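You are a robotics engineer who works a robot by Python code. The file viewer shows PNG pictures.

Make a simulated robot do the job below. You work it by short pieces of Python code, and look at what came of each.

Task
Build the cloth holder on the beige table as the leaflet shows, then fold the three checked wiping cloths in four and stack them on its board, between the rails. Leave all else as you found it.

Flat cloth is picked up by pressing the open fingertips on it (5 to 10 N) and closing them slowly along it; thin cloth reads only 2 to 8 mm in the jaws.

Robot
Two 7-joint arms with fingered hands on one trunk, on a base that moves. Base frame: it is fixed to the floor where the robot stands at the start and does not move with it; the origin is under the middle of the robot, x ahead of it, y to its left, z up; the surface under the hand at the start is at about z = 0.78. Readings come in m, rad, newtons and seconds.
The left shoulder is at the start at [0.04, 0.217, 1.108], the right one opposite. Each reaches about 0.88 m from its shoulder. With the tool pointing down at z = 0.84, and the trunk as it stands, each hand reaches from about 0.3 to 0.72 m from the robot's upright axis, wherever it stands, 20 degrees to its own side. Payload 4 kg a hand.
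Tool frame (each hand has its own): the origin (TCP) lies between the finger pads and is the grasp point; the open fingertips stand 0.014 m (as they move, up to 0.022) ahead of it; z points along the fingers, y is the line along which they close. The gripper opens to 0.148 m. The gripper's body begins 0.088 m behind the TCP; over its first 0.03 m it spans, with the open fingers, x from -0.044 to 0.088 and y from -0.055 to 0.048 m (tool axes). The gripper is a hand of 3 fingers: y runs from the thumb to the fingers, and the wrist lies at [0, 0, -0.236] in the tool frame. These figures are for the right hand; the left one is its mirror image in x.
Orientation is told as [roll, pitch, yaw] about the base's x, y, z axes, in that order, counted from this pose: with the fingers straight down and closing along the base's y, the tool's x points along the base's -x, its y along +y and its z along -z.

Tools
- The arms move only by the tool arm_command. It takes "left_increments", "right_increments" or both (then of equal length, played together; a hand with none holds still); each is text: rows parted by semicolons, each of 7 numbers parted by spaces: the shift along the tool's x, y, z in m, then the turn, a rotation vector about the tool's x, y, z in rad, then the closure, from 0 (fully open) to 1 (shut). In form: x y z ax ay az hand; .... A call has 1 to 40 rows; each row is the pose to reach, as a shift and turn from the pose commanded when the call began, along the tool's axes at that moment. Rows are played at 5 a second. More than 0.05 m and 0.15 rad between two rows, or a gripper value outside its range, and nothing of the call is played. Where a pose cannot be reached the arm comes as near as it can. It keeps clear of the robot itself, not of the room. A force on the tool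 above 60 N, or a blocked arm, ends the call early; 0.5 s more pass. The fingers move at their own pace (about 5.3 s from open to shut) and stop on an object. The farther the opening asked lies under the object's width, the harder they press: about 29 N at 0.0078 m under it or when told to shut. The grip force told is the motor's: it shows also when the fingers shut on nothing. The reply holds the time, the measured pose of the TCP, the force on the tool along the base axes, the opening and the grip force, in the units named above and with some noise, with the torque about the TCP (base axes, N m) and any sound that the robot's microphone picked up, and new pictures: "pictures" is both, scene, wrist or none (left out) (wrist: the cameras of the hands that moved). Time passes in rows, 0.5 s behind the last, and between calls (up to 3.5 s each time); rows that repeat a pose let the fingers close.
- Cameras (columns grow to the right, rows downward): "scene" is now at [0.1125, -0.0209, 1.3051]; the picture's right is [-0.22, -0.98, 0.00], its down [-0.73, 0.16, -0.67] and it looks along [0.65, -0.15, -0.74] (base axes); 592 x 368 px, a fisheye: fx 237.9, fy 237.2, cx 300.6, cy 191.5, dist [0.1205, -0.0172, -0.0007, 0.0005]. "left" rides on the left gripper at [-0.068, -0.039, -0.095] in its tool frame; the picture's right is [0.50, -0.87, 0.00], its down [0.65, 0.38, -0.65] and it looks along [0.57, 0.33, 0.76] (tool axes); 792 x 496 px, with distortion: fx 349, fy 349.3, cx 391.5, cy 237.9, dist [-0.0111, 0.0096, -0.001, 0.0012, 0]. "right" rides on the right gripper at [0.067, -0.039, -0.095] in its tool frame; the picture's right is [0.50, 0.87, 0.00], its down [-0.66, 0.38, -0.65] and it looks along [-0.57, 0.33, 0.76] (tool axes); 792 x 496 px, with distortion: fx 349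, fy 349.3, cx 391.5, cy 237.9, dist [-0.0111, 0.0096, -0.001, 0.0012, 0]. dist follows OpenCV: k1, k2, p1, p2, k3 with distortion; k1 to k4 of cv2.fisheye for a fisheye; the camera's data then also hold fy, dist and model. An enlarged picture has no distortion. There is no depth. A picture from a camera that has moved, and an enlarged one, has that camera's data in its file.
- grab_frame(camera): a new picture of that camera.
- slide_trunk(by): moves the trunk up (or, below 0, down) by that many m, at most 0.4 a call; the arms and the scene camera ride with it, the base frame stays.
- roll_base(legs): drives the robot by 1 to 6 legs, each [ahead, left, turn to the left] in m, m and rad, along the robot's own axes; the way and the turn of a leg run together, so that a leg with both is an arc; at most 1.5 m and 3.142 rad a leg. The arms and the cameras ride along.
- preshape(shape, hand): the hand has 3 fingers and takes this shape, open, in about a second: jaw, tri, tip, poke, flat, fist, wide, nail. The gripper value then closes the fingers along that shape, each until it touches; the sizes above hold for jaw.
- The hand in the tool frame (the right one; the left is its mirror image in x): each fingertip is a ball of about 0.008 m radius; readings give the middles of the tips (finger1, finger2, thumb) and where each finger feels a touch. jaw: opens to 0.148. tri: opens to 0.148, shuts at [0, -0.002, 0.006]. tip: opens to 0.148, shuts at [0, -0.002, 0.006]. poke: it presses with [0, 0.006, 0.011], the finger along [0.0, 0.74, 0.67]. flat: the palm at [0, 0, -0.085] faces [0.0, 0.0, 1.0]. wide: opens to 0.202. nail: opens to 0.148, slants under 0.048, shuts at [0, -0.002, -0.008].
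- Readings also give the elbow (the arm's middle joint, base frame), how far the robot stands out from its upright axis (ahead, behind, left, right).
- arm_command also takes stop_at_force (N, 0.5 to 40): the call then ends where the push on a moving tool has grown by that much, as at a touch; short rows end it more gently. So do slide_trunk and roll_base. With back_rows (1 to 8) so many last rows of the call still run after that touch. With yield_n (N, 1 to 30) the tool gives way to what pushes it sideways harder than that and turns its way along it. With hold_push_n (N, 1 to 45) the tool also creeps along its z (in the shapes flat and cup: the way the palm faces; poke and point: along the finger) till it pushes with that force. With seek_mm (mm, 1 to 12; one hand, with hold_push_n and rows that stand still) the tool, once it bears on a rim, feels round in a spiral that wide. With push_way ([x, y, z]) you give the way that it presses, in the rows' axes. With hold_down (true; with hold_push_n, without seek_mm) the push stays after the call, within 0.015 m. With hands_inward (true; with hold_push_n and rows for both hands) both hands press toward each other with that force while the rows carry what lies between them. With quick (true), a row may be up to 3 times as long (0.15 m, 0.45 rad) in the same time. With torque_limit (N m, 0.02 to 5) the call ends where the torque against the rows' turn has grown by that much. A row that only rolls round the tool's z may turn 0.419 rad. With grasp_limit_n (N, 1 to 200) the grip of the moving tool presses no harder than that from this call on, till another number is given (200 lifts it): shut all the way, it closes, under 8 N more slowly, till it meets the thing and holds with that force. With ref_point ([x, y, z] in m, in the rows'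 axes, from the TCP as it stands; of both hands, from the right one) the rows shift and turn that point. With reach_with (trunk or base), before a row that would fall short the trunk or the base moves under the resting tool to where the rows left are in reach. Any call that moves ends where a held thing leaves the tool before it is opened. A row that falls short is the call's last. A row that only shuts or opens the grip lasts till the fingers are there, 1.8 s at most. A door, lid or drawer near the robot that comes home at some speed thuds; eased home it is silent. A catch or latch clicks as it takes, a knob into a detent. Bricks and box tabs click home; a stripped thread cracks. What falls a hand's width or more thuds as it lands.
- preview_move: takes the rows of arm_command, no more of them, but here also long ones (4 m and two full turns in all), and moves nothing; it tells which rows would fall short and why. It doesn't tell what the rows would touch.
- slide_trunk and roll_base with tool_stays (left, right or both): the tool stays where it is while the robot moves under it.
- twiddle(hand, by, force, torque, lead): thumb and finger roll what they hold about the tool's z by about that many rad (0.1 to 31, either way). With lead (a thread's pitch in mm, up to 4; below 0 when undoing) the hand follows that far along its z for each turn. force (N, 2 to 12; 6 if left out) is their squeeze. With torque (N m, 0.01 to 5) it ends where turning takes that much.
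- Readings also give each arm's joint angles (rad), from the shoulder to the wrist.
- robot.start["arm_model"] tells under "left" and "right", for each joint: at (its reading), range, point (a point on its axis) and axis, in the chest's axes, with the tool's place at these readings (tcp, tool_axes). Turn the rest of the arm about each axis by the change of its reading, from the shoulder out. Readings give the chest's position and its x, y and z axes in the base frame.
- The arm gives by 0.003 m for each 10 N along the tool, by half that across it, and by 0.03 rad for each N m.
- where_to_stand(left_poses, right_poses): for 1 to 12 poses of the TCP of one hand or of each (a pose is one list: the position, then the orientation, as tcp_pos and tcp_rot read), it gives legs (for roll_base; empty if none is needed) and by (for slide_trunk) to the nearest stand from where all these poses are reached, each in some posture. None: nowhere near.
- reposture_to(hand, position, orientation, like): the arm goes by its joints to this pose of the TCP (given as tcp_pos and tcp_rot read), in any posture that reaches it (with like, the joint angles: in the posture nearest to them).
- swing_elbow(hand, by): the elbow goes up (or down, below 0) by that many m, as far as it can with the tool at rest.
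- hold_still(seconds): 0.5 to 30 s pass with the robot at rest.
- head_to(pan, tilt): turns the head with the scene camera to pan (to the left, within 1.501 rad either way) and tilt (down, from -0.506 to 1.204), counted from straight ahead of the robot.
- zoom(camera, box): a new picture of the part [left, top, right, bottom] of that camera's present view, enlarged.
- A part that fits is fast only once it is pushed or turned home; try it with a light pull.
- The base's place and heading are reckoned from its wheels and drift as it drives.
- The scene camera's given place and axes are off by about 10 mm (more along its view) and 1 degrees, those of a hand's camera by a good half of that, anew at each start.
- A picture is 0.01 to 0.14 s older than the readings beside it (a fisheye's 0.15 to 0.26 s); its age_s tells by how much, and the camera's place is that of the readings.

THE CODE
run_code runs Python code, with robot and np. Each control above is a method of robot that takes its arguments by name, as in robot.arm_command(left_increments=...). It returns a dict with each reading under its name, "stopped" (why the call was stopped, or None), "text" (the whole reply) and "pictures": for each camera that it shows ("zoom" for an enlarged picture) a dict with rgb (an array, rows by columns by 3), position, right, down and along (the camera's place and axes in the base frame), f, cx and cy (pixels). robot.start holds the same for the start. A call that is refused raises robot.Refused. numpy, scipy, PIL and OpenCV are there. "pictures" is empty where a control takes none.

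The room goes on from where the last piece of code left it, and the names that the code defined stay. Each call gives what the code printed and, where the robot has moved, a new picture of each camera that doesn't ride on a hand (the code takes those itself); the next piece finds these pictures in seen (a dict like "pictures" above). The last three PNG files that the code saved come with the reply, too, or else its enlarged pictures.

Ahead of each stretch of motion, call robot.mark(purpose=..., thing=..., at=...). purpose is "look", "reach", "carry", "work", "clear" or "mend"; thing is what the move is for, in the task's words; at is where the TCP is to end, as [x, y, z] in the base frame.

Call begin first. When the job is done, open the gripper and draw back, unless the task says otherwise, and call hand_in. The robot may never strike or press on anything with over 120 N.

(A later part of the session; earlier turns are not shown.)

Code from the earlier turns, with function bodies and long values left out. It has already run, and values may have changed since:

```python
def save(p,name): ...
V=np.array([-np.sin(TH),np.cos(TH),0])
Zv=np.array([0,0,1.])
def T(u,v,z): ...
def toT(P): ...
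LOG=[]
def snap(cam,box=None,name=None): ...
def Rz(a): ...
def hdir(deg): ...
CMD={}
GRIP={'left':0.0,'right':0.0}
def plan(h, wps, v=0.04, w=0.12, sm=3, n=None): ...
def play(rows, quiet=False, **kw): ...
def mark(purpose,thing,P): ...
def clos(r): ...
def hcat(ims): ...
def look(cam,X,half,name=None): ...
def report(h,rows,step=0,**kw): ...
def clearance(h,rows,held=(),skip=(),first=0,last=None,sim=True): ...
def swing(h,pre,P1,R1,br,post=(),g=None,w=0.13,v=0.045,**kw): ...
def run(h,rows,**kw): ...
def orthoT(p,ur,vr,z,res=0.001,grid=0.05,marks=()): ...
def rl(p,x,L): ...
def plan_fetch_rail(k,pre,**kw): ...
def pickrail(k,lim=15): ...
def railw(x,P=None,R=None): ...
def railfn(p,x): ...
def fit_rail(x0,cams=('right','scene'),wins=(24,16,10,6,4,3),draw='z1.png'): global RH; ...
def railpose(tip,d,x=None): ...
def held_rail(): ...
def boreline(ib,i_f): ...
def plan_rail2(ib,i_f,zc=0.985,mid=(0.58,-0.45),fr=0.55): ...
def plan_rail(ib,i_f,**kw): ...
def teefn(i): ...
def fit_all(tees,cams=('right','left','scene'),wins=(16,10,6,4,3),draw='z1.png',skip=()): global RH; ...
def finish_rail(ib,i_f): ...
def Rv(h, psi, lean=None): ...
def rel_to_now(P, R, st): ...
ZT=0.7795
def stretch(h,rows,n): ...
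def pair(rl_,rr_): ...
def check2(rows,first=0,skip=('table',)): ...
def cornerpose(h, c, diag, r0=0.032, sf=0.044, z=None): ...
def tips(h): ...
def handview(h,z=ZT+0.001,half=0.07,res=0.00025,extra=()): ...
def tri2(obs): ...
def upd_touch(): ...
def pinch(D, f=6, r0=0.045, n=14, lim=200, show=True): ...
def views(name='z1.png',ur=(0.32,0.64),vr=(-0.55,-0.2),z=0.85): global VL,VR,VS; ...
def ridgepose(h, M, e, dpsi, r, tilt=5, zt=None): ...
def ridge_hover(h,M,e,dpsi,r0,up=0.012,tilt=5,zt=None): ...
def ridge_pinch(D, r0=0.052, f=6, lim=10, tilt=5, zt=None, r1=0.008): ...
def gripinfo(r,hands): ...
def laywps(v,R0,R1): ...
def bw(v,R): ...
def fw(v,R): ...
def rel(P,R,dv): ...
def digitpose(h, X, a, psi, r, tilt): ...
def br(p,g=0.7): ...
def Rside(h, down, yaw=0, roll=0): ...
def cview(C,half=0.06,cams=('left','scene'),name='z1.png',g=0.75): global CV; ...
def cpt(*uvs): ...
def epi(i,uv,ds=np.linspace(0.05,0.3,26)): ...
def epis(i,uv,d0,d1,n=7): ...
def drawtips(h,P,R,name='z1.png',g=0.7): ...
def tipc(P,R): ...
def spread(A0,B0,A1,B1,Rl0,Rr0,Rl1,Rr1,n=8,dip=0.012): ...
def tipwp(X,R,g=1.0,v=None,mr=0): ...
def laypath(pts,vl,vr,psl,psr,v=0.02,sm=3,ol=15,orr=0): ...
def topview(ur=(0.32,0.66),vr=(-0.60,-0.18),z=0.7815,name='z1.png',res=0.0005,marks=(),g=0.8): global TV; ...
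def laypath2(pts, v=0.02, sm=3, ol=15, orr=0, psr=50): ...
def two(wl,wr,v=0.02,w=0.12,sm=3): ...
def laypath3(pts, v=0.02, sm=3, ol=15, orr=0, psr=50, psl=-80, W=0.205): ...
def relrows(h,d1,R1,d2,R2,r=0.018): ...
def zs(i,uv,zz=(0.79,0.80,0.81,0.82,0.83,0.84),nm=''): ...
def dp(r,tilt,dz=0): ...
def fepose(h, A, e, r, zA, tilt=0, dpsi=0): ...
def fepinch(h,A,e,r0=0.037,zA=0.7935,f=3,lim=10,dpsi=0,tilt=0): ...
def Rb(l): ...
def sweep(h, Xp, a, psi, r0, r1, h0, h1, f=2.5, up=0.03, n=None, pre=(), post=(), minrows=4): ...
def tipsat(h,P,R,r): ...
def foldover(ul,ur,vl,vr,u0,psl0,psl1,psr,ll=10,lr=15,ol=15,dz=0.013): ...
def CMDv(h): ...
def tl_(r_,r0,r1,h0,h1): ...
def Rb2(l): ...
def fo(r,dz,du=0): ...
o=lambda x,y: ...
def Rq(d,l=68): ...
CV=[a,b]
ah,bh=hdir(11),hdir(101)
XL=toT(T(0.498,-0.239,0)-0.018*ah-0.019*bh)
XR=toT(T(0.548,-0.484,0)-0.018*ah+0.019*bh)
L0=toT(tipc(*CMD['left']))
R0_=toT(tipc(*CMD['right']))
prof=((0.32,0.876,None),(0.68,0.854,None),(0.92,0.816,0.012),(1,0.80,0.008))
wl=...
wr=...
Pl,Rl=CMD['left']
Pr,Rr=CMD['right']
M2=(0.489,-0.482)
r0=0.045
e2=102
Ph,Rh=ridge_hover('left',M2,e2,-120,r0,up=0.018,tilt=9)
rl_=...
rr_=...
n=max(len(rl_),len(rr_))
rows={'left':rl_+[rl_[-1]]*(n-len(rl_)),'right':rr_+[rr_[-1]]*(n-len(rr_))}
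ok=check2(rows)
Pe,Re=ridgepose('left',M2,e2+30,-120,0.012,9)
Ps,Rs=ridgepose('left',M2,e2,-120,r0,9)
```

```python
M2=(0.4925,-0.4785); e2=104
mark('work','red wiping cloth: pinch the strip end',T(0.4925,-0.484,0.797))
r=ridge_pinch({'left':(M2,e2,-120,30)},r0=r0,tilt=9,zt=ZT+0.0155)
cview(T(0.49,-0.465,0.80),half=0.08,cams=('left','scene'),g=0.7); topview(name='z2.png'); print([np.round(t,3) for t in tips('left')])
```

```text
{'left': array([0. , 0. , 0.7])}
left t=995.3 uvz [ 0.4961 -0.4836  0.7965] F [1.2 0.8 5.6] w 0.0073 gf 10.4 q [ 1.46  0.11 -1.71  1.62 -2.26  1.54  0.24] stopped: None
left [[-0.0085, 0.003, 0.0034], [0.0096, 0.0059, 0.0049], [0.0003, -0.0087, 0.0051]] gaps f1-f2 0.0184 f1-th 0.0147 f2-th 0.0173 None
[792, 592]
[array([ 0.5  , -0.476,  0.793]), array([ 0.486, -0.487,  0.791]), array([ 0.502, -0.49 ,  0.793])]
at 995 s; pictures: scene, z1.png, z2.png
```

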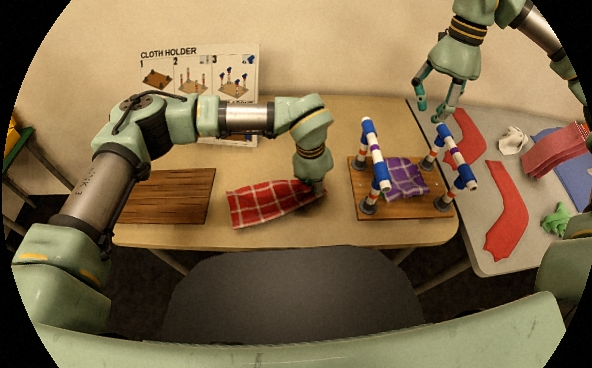

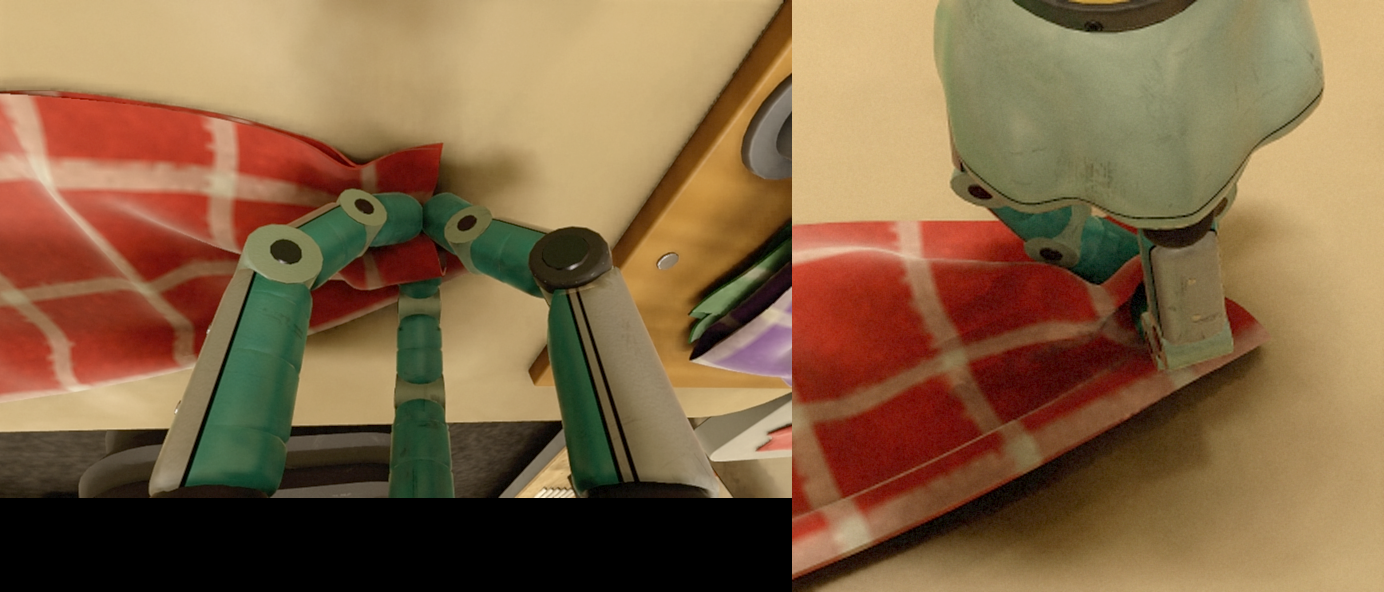

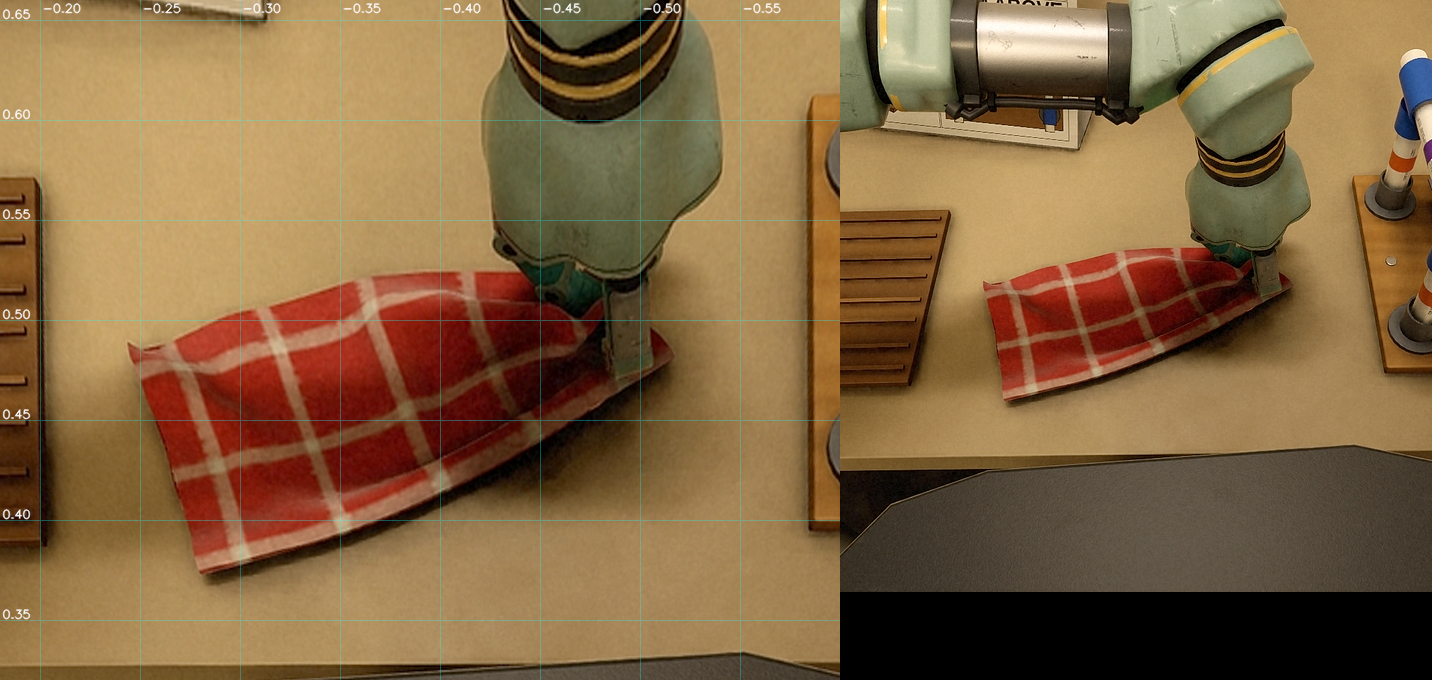

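```python
S0=T(0.4955,-0.483,0); dS=hdir(106)
def Rf(l,y=13): return Rz(np.radians(y))@Rv('left',0,(0,l))
wl=[tipwp(S0+s*dS+z*Zv,Rf(l,y),1.0) for s,z,l,y in ((0.002,0.825,14,14),(0.029,0.862,28,14),(0.078,0.874,45,14),(0.126,0.86,61,13),(0.167,0.84,75,12))]
rl_=plan('left',wl,v=0.011,w=0.07,sm=3); print(report('left',rl_),clearance('left',rl_))
def relwps(Pl,Rl): return [(Pl+0.011*dS+0.002*Zv,Rl,1.0,0.006),(Pl+0.013*dS+0.003*Zv,Rl,clos(0.015),0.02,0.5),(Pl+0.019*dS+0.006*Zv,Rl,clos(0.021),0.02,2),(Pl+0.045*dS+0.022*Zv,Rl,clos(0.024),0.01),(Pl+0.11*hdir(100)+0.09*Zv,Rf(66,6),clos(0.024),0.022),(T(0.43,-0.12,0.975),Rv('left',0,(0,60)),clos(0.03),0.022)]
all_=plan('left',wl+relwps(*rl_[-1][:2]),v=0.011,w=0.07,sm=2); print(report('left',all_),clearance('left',all_))
```

```text
{'n': 24, 'q': array([ 0.57,  0.93, -0.91,  1.88, -1.15,  0.79, -0.99]), 'margin': 0.45, 'j': 4, 'err': 0.0008, 'elbz': 0.933, 'elb': array([0.17, 0.07, 0.93]), 'dq': 0.17, 'tcpz': 0.797} {'table': (0.002, 0, 'tip'), 'rack': (0.008, 23, 'palm')}
{'n': 40, 'q': array([ 0.99,  1.23, -0.87,  1.62, -1.26,  1.72, -1.32]), 'margin': 0.45, 'j': 4, 'err': 0.0008, 'elbz': 0.934, 'elb': array([0.15, 0.12, 1.06]), 'dq': 0.17, 'tcpz': 0.798} {'table': (0.003, 0, 'tip'), 'rack': (0.008, 22, 'palm')}
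at 995 s; pictures: none, as the robot has not moved
```

```python
wl=[tipwp(S0+s*dS+z*Zv,Rf(l,y),1.0) for s,z,l,y in ((0.002,0.825,14,14),(0.029,0.862,28,14),(0.078,0.874,45,14),(0.126,0.861,60,13),(0.167,0.843,73,12))]
rl_=plan('left',wl,v=0.011,w=0.07,sm=3); print(clearance('left',rl_))
mark('work','red wiping cloth: second fold',rl_[-1][0])
r=run('left',rl_); gripinfo(r,['left']); topview()
pL=snap('left'); save(pL,'z2.png')
```

```text
{'table': (0.002, 0, 'tip'), 'rack': (0.015, 23, 'palm')}
left t=1001.2 uvz [ 0.4483 -0.3166  0.8418] F [ 3.5 -1.3  1.5] w 0.0063 gf 10.0 q [ 0.61  0.94 -0.94  1.9  -1.2   0.78 -0.92] stopped: None
elbow [0.174 0.069 0.939]
left [[-0.0062, 0.0013, 0.0028], [0.0096, 0.0059, 0.0049], [0.0003, -0.0083, 0.0049]] gaps f1-f2 0.0166 f1-th 0.0118 f2-th 0.0170 None
at 1001 s; pictures: scene, z1.png, z2.png
```

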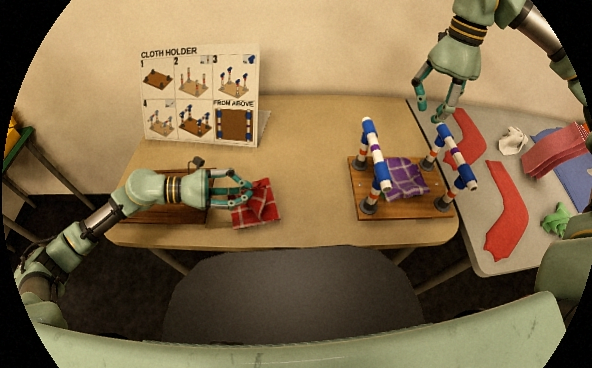

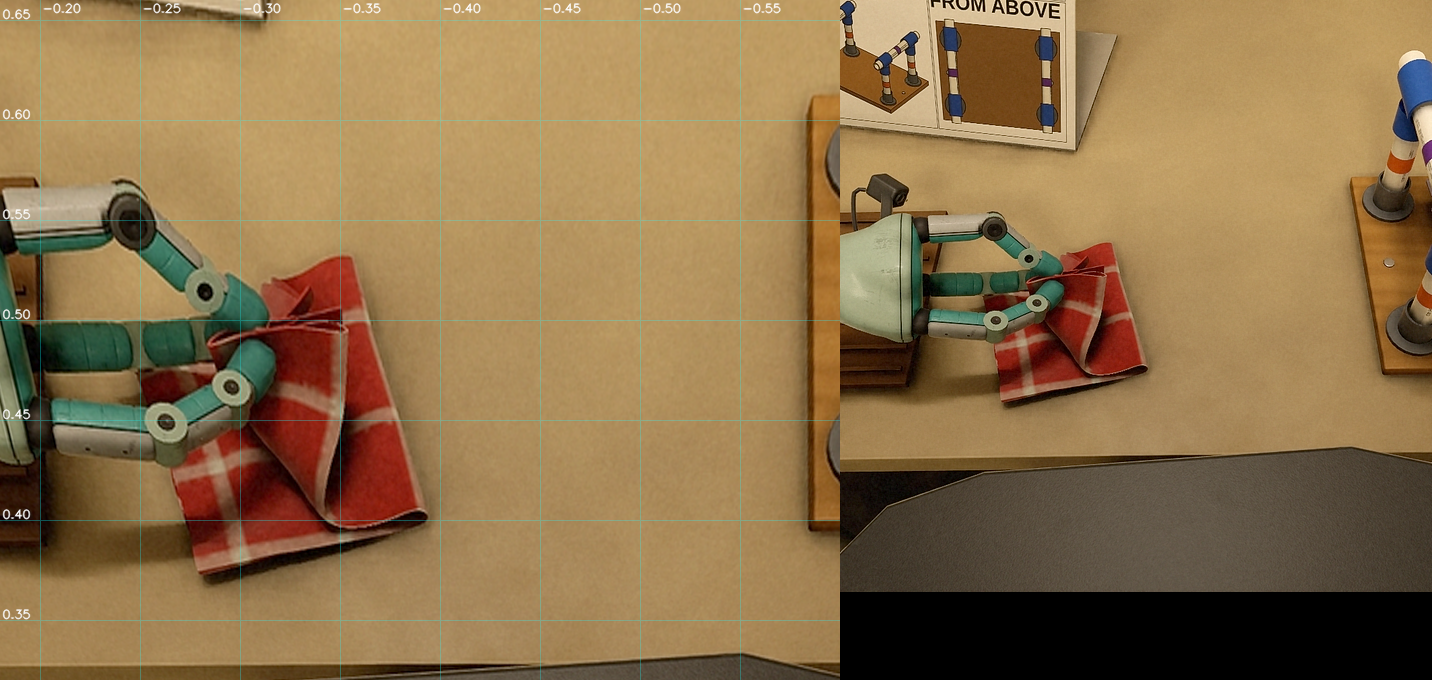

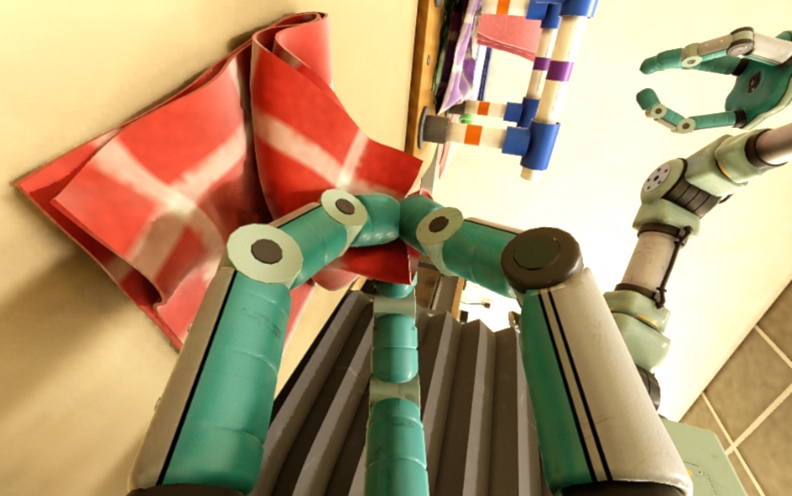

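```python
c=[p for p in LOG if p['cam']=='scene' and 875<p['st']['clock']<903]; print([(p['id'],round(p['st']['clock'],1),p['rgb'].shape,round(p['f'])) for p in c])
```

```text
[(501, 881.2, (592, 592, 3), 2208), (502, 881.2, (592, 592, 3), 712), (503, 887.3, (592, 592, 3), 712), (505, 891.8, (592, 592, 3), 1356), (507, 891.8, (592, 592, 3), 2208), (509, 902.1, (592, 592, 3), 2120), (510, 902.1, (592, 592, 3), 1102)]
at 1001 s; pictures: none, as the robot has not moved
```

```python
ims=[orthoT(LOG[i],(0.36,0.60),(-0.44,-0.20),0.785,res=0.0005) for i in (503,505)]+[orthoT(TV,(0.33,0.57),(-0.44,-0.20),0.785,res=0.0005)]
save(hcat([(255*(im/255.)**0.8).astype(np.uint8) for im in ims]),'z1.png')
```

```text
at 1001 s; pictures: z1.png
```

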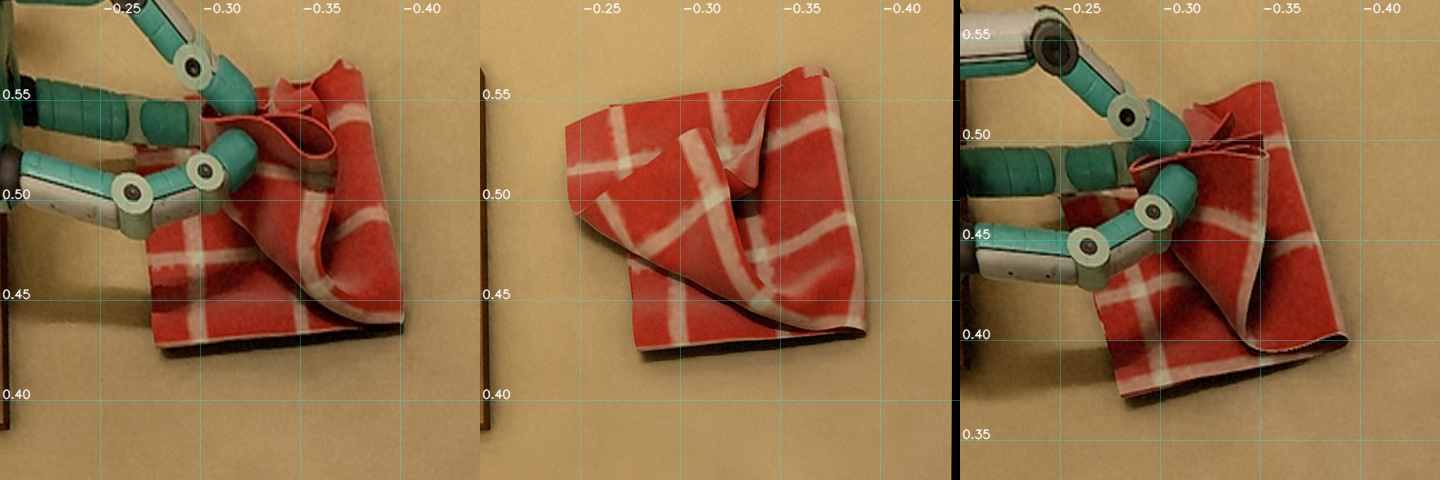

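```python
Pl,Rl=CMD['left']
w_=[(Pl+0.004*dS,Rl,1.0,0.006),(Pl+0.006*dS+0.001*Zv,Rl,clos(0.015),0.02,0.5),(Pl+0.013*dS+0.003*Zv,Rl,clos(0.021),0.02,2),(Pl+0.041*dS+0.019*Zv,Rl,clos(0.024),0.01),(Pl+0.105*hdir(100)+0.087*Zv,Rf(66,6),clos(0.024),0.022),(T(0.43,-0.115,0.975),Rv('left',0,(0,60)),clos(0.03),0.022)]
rl_=plan('left',w_,sm=2)
cl=clearance('left',rl_); print(report('left',rl_),cl)
if min(v[0] for v in cl.values())>0.004:
    mark('clear','red wiping cloth',rl_[-1][0])
    r=run('left',rl_); topview(name='z2.png',ur=(0.34,0.56),vr=(-0.43,-0.20),z=0.793,res=0.0003)
    cview(T(0.445,-0.32,0.80),half=0.075,cams=('left','scene'),g=0.7)
```

```text
{'n': 18, 'q': array([ 0.99,  1.23, -0.89,  1.61, -1.26,  1.72, -1.34]), 'margin': 0.59, 'j': 4, 'err': 0.0008, 'elbz': 0.939, 'elb': array([0.15, 0.13, 1.06]), 'dq': 0.11, 'tcpz': 0.845} {'rack': (0.011, 6, 'pip'), 'table': (0.021, 1, 'pip')}
  off by left 0.0037 0.006
left t=1005.3 uvz [ 0.4301 -0.114   0.9714] F [ 2.7 -2.1  1. ] w 0.0436 gf 0.0 q [ 0.98  1.23 -0.88  1.61 -1.26  1.72 -1.34] stopped: None
elbow [0.151 0.125 1.059]
[792, 592]
at 1005 s; pictures: scene, z2.png, z1.png
```

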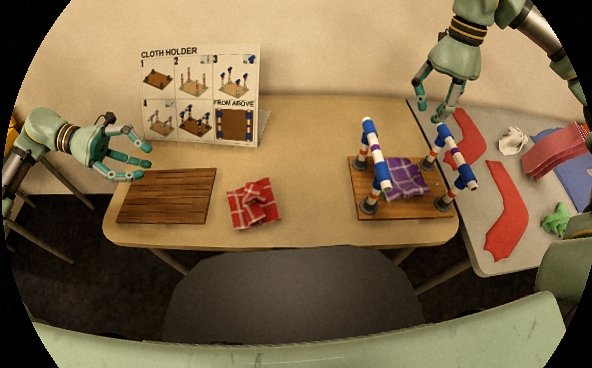

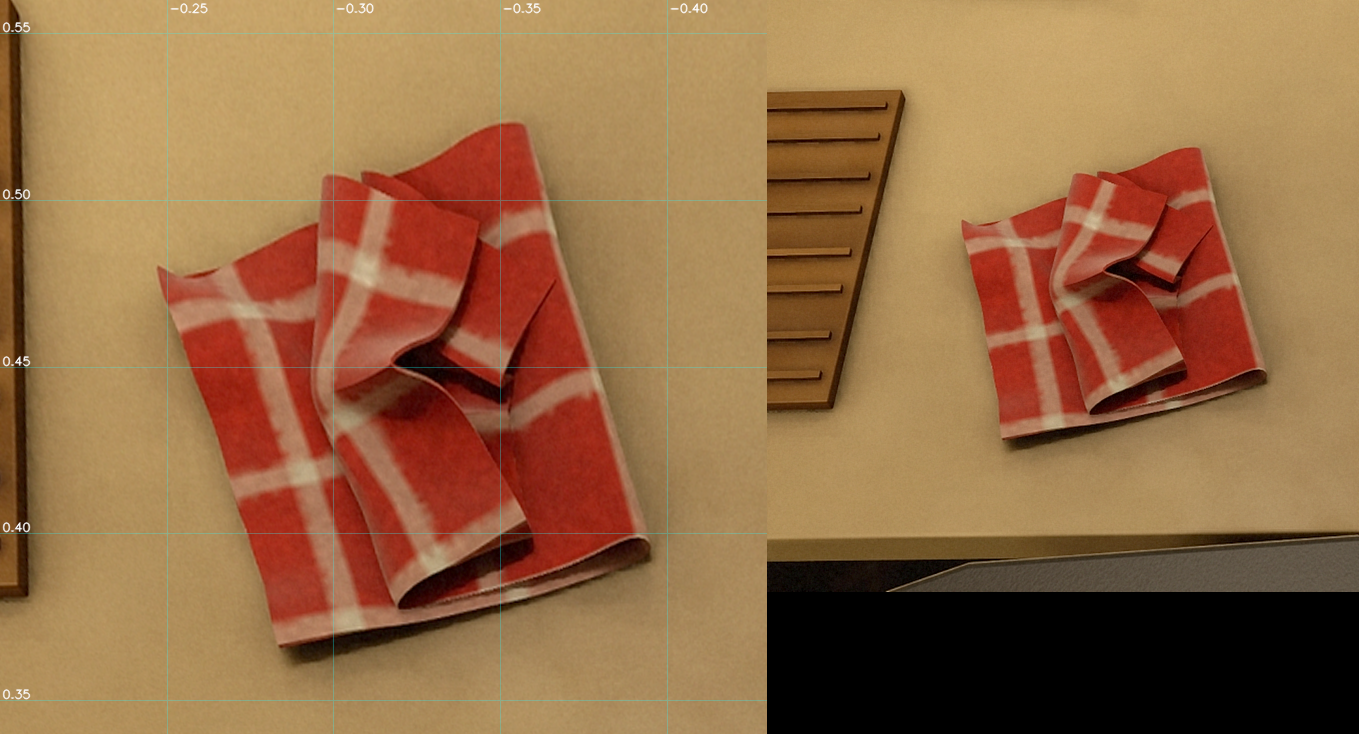

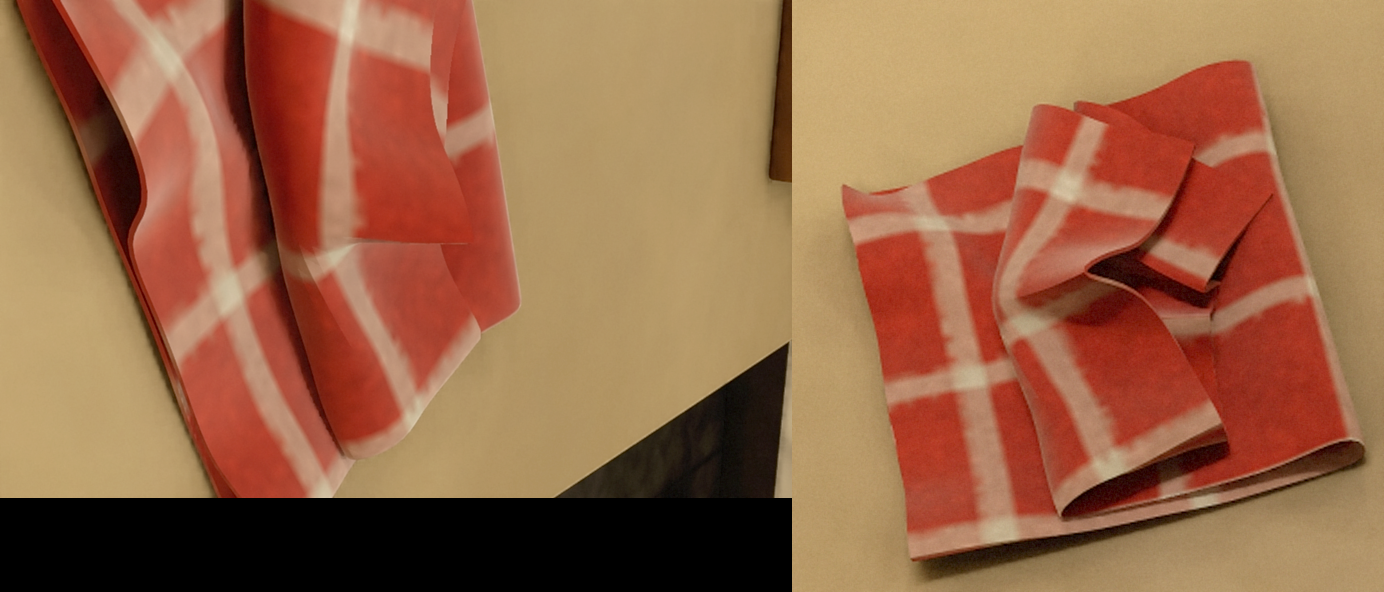

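```python
print('ridge',cpt((357,243),(1087,270)))
print('near corner',cpt((482,335),(1222,410)))
print('near hinge',cpt((345,457),(1060,512)))
print('fold near',cpt((520,305),(1362,447)))
for nm,uv in (('outer corner',(1272,193)),('outer bit',(1210,287)),('inner far corner',(1196,143)),('inner edge',(1150,238)),('near low corner',(1228,447)),('near edge mid',(1160,318))): zs(1,uv,zz=(0.795,0.805,0.815,0.825,0.835),nm=nm)
a=snap('left',[330,0,560,130]); save(br(a,0.7),'z1.png'); CV2=[a,CV[1]]
```

```text
ridge (array([ 0.4357, -0.3169,  0.8034]), array([0.0087, 0.0087]))
near corner (array([ 0.4004, -0.3587,  0.803 ]), array([0.0017, 0.0017]))
near hinge (array([ 0.3798, -0.3175,  0.7885]), array([0.0013, 0.0013]))
fold near (array([ 0.3965, -0.3942,  0.7918]), array([0.0007, 0.0007]))
outer corner [0.475, -0.367, 0.795]->[466, -40]  [0.468, -0.368, 0.805]->[508, 1]  [0.461, -0.37, 0.815]->[550, 41]  [0.454, -0.371, 0.825]->[591, 80]  [0.447, -0.373, 0.835]->[631, 119]  
outer bit [0.444, -0.352, 0.795]->[436, 129]  [0.438, -0.354, 0.805]->[477, 164]  [0.432, -0.356, 0.815]->[519, 199]  [0.425, -0.357, 0.825]->[559, 233]  [0.419, -0.359, 0.835]->[600, 267]  
inner far corner [0.492, -0.345, 0.795]->[404, -131]  [0.485, -0.347, 0.805]->[451, -85]  [0.477, -0.348, 0.815]->[497, -39]  [0.47, -0.35, 0.825]->[543, 5]  [0.463, -0.352, 0.835]->[588, 50]  
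inner edge [0.46, -0.335, 0.795]->[387, 58]  [0.453, -0.337, 0.805]->[432, 97]  [0.447, -0.339, 0.815]->[477, 136]  [0.44, -0.341, 0.825]->[522, 175]  [0.434, -0.343, 0.835]->[566, 212]  
near low corner [0.396, -0.361, 0.795]->[464, 341]  [0.39, -0.362, 0.805]->[501, 368]  [0.385, -0.364, 0.815]->[537, 395]  [0.38, -0.365, 0.825]->[574, 422]  [0.374, -0.367, 0.835]->[610, 448]  
near edge mid [0.435, -0.34, 0.795]->[407, 187]  [0.428, -0.342, 0.805]->[450, 220]  [0.422, -0.344, 0.815]->[492, 254]  [0.416, -0.345, 0.825]->[534, 287]  [0.41, -0.347, 0.835]->[575, 320]
at 1005 s; pictures: z1.png
```

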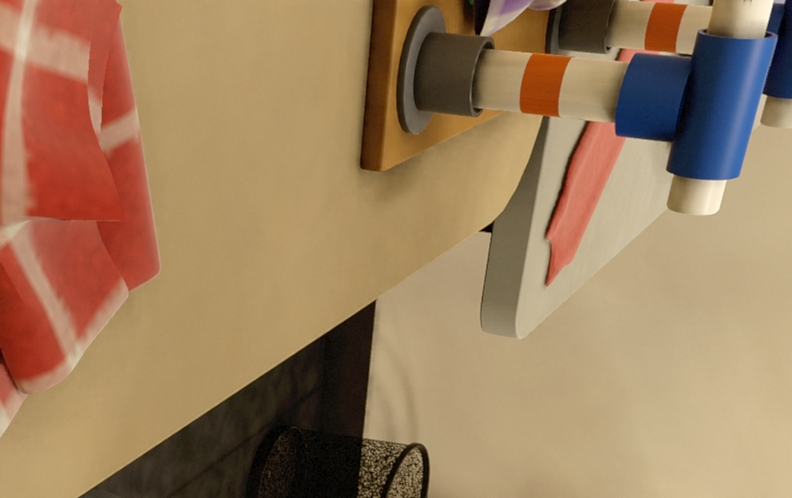

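```python
Xp=T(0.429,-0.378,0.7945); r0_,r1_=0.0095,0.081
A_,B_=sweep('right',Xp,270,-30,r0_,r1_,0.004,0.005,n=26)
Ph,Rh=B_[0][0]+0.035*Zv-0.012*V,B_[0][1]
print(np.round(toT(B_[0][1][:,2]),2),np.round(toT(B_[-1][1][:,2]),2))
rr_=swing('right',[],Ph,Rh,1,[(B_[0][0]+0.005*Zv-0.005*V,B_[0][1],clos(r0_),0.01),(B_[0][0],B_[0][1],clos(r0_),0.006)],clos(r0_),sw=(88,110),elb=1.09,wq=0.3)
print(report('right',rr_+B_),clearance('right',rr_+B_)); print(tipsat('right',*B_[0][:2],r0_),tipsat('right',*B_[-1][:2],r1_))
```

```text
[ 0.    0.28 -0.96] [ 0.    0.04 -1.  ]
jplan cost 3.9 end err 0.0040 0.001 clear 0.036 sig 0.112 [ 1.47  0.36 -1.64  1.96 -2.14  1.46  0.74]
{'n': 22, 'q': array([ 1.4 ,  0.31, -1.66,  1.92, -2.21,  1.43,  0.75]), 'margin': 0.56, 'j': 4, 'err': 0.0017, 'elbz': 1.061, 'elb': array([ 0.43, -0.71,  1.06]), 'dq': 0.14, 'tcpz': 0.803}
{'n': 49, 'q': array([ 1.5 , -0.05, -1.75,  1.57, -2.13,  1.62,  0.68]), 'margin': 0.35, 'j': 2, 'err': 0.0017, 'elbz': 1.061, 'elb': array([ 0.43, -0.58,  1.09]), 'dq': 0.14, 'tcpz': 0.803} {'table': (0.005, 22, 'tip'), 'rack': (0.044, 48, 'tip'), 'tee3': (0.052, 8, 'dip'), 'railL': (0.053, 8, 'dip')}
[array([ 0.429, -0.378,  0.795]), array([ 0.421, -0.364,  0.798]), array([ 0.437, -0.364,  0.798])] [array([ 0.429, -0.378,  0.795]), array([ 0.359, -0.257,  0.799]), array([ 0.499, -0.257,  0.8  ])]
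at 1005 s; pictures: none, as the robot has not moved
```

```python
mark('work','red wiping cloth: smooth its turned-back end forward',B_[-1][0])
r=run('right',rr_); r=play({'right':B_},hold_push_n=2.5); print([np.round(t,3) for t in tips('right')])
cview(T(0.44,-0.31,0.80),half=0.085,cams=('right','scene'),g=0.7); topview(name='z2.png',ur=(0.34,0.56),vr=(-0.43,-0.20),z=0.79,res=0.0003)
```

```text
right t=1011.1 uvz [ 0.4293 -0.3709  0.8028] F [-1.1  0.2  2. ] w 0.004 gf 0.0 q [ 1.39  0.32 -1.64  1.92 -2.23  1.45  0.74] stopped: None
elbow [ 0.426 -0.717  1.055]
right t=1017.0 uvz [ 0.429  -0.2976  0.8018] F [-0.9 -1.   1.2] w 0.1455 gf 0.1 q [ 1.48 -0.04 -1.74  1.58 -2.15  1.64  0.68] stopped: None
[array([ 0.429, -0.378,  0.793]), array([ 0.359, -0.258,  0.798]), array([ 0.499, -0.257,  0.797])]
[792, 592]
at 1017 s; pictures: scene, z1.png, z2.png
```

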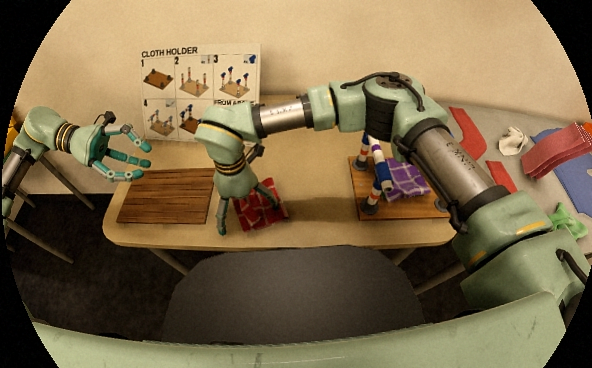

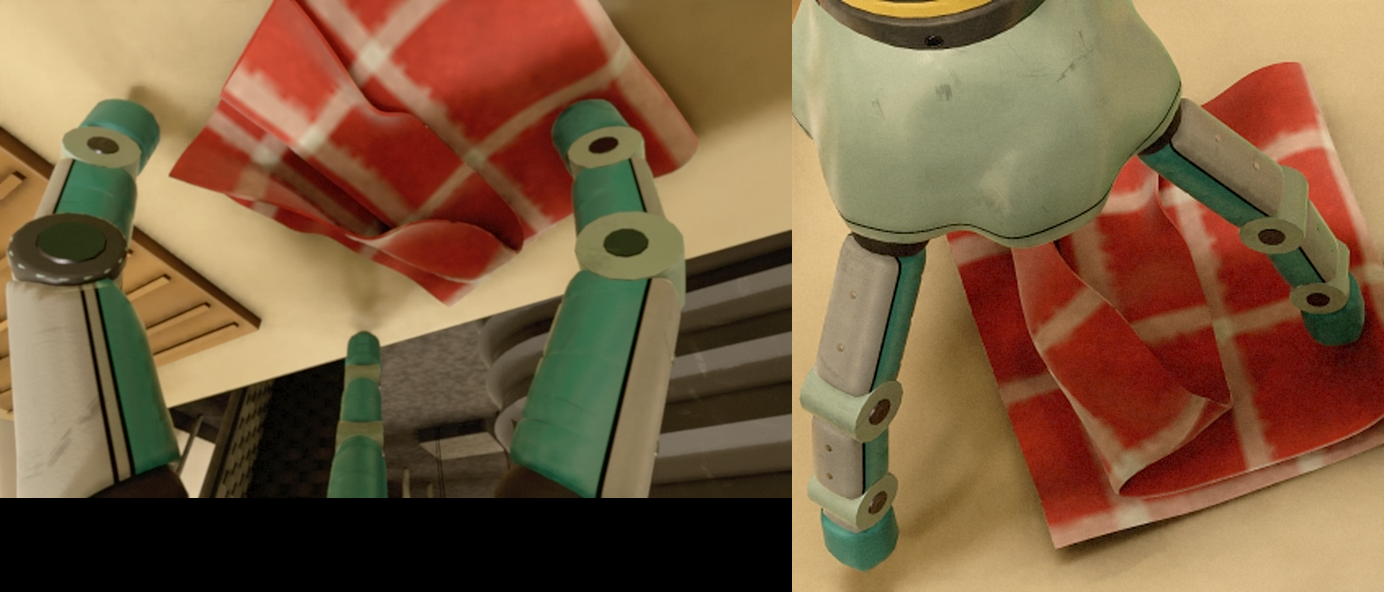

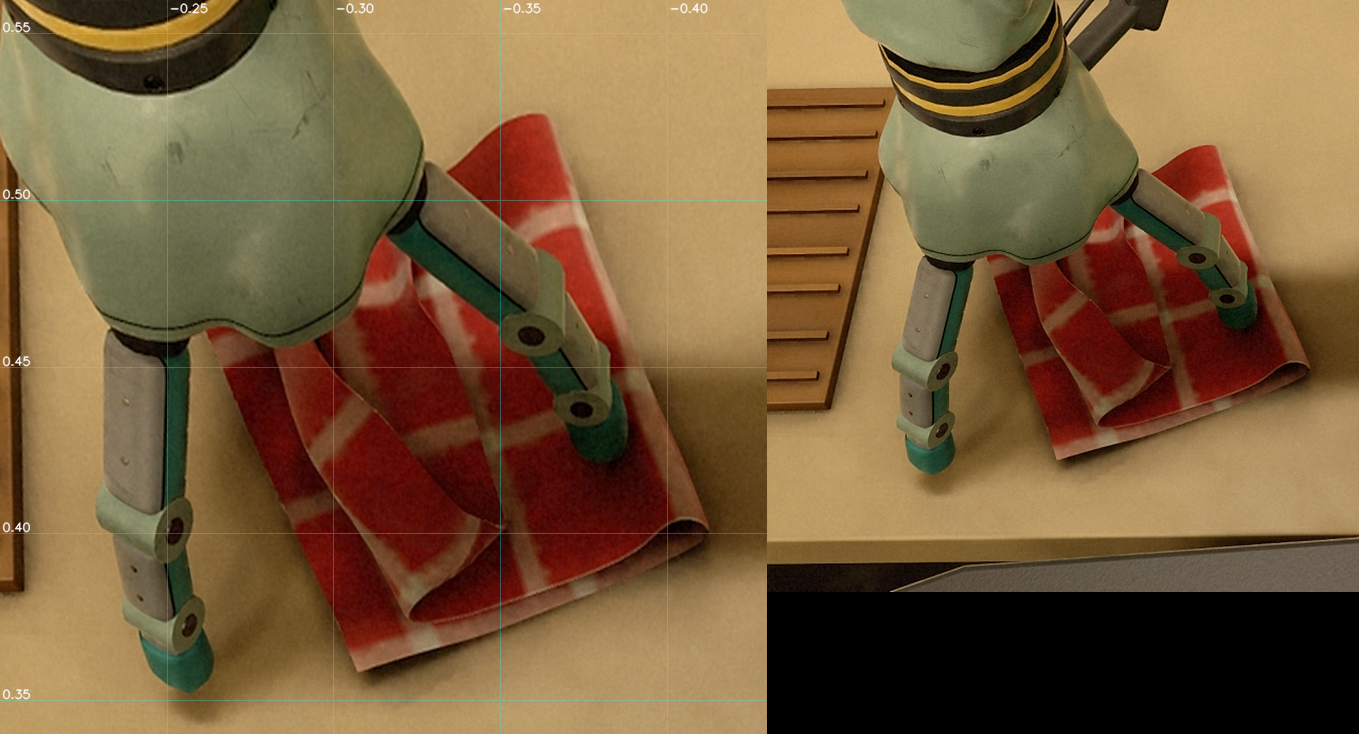

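```python
save(handview('right',z=0.795,half=0.11,res=0.0003),'z2.png')
cview(T(0.44,-0.315,0.80),half=0.055,cams=('right','scene'),g=0.65)
save(br(look('left',[T(u,v,z) for u in (0.37,0.51) for v in (-0.26,-0.36) for z in (0.78,0.83)],0),0.7),'z3.png')
```

```text
[792, 592]
at 1017 s; pictures: z2.png, z1.png, z3.png
```

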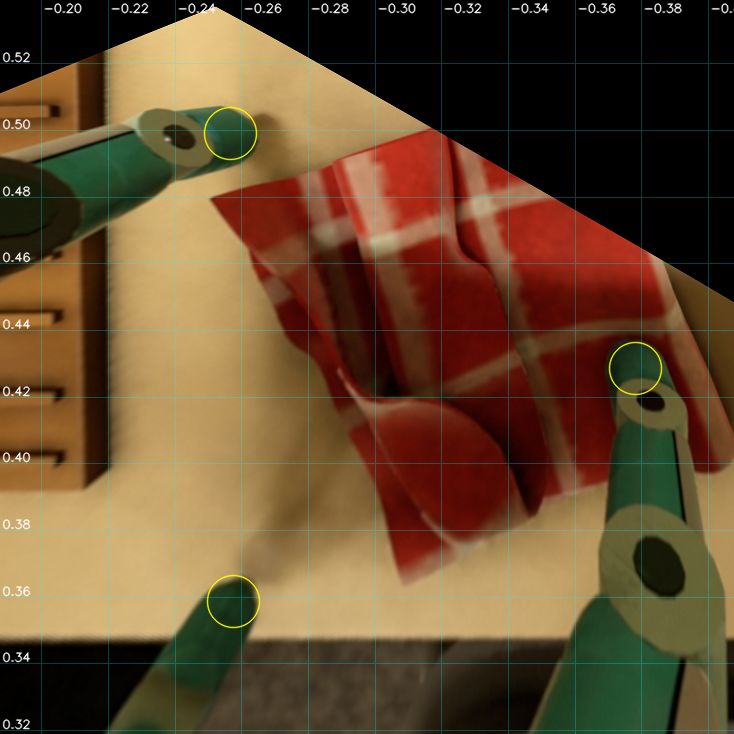

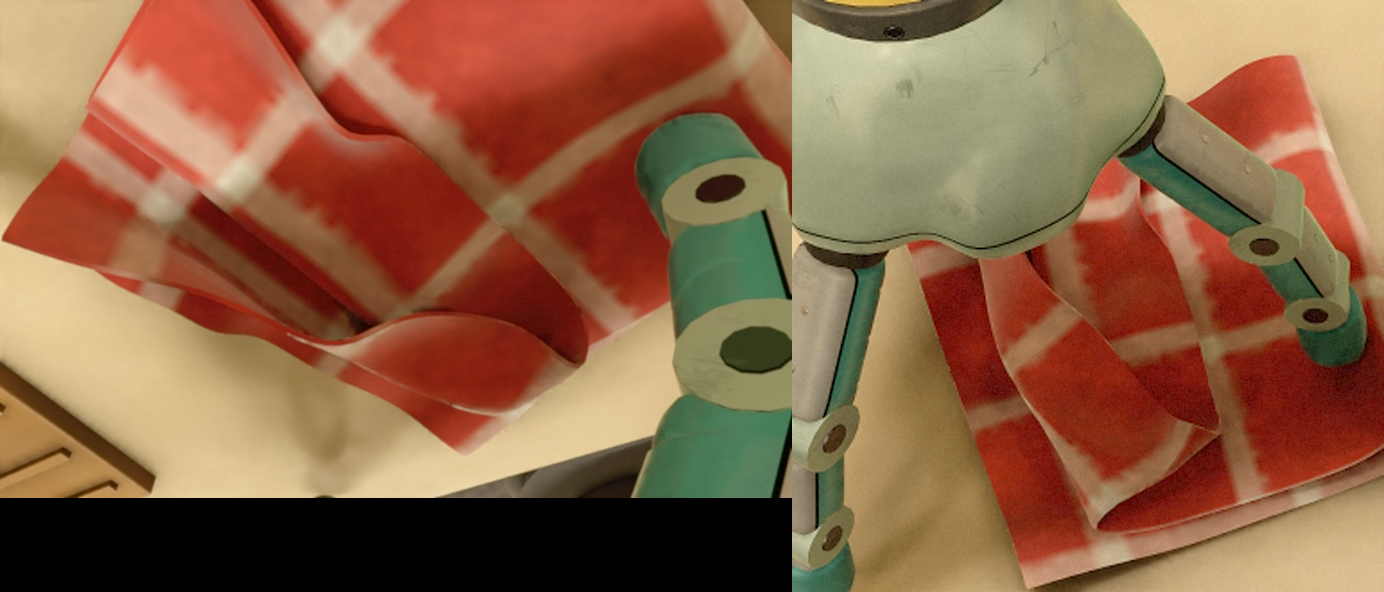

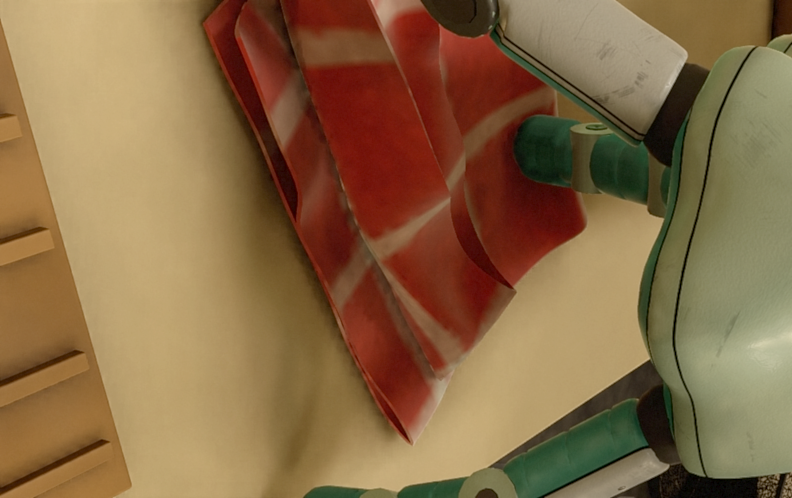

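```python
Pr,Rr=CMD['right']
Xp=T(0.450,-0.368,0.795); r0_,r1_=0.013,0.076
pre=[(Pr+0.036*Zv,Rr,GRIP['right'],0.014)]
A_,B_=sweep('right',Xp,287,-13,r0_,r1_,0.001,0.001,n=26,pre=pre,up=0.036,minrows=18)
print(report('right',A_+B_),clearance('right',A_+B_)); print(tipsat('right',*B_[0][:2],r0_),tipsat('right',*B_[-1][:2],r1_))
mark('mend','red wiping cloth: smooth its turned-back end forward',B_[-1][0])
r=run('right',A_); print([np.round(t,3) for t in tips('right')])
cview(T(0.44,-0.34,0.80),half=0.055,cams=('right','scene'),g=0.65)
```

```text
{'n': 55, 'q': array([ 1.52, -0.07, -1.77,  1.55, -2.11,  1.62,  0.39]), 'margin': 0.33, 'j': 2, 'err': 0.0004, 'elbz': 1.089, 'elb': array([ 0.43, -0.57,  1.1 ]), 'dq': 0.02, 'tcpz': 0.802} {'table': (0.006, 0, 'tip'), 'rack': (0.026, 54, 'dip')}
[array([ 0.45 , -0.368,  0.795]), array([ 0.434, -0.353,  0.796]), array([ 0.455, -0.346,  0.796])] [array([ 0.45 , -0.368,  0.795]), array([ 0.354, -0.278,  0.796]), array([ 0.48 , -0.24 ,  0.796])]
right t=1023.0 uvz [ 0.4465 -0.3562  0.802 ] F [-0.7 -0.8  1.5] w 0.0089 gf 0.0 q [ 1.52  0.12 -1.78  1.7  -2.11  1.57  0.37] stopped: None
elbow [ 0.437 -0.644  1.098]
[array([ 0.45 , -0.368,  0.795]), array([ 0.434, -0.352,  0.796]), array([ 0.456, -0.346,  0.796])]
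[792, 592]
at 1023 s; pictures: scene, z1.png
```

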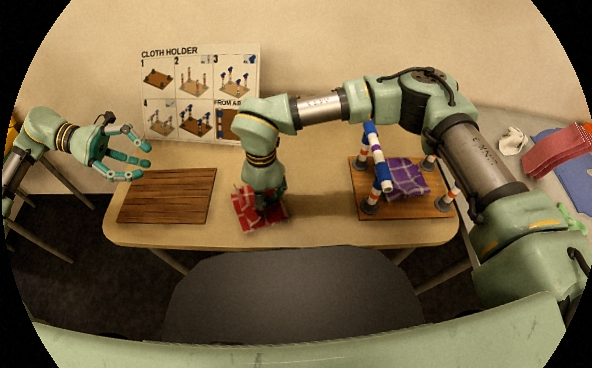

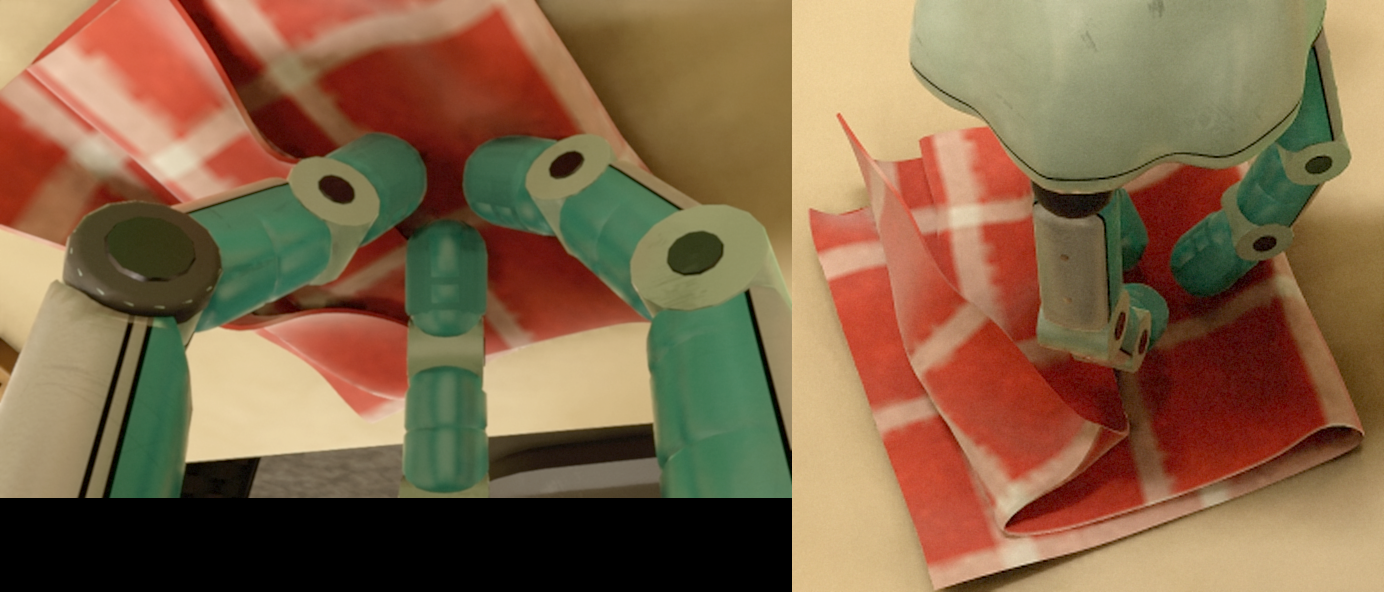

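```python
r=play({'right':[B_[0]]*2+B_},hold_push_n=4.5); print([np.round(t,3) for t in tips('right')])
cview(T(0.44,-0.31,0.80),half=0.085,cams=('right','scene'),g=0.7); save(handview('right',z=0.793,half=0.11,res=0.0003),'z2.png')
```

```text
right t=1029.6 uvz [ 0.4282 -0.2951  0.7966] F [-0.7 -1.7  2.8] w 0.1376 gf 0.1 q [ 1.51 -0.07 -1.78  1.55 -2.1   1.6   0.4 ] stopped: None
[array([ 0.451, -0.371,  0.791]), array([ 0.354, -0.277,  0.791]), array([ 0.481, -0.239,  0.791])]
[792, 592]
at 1030 s; pictures: scene, z1.png, z2.png
```

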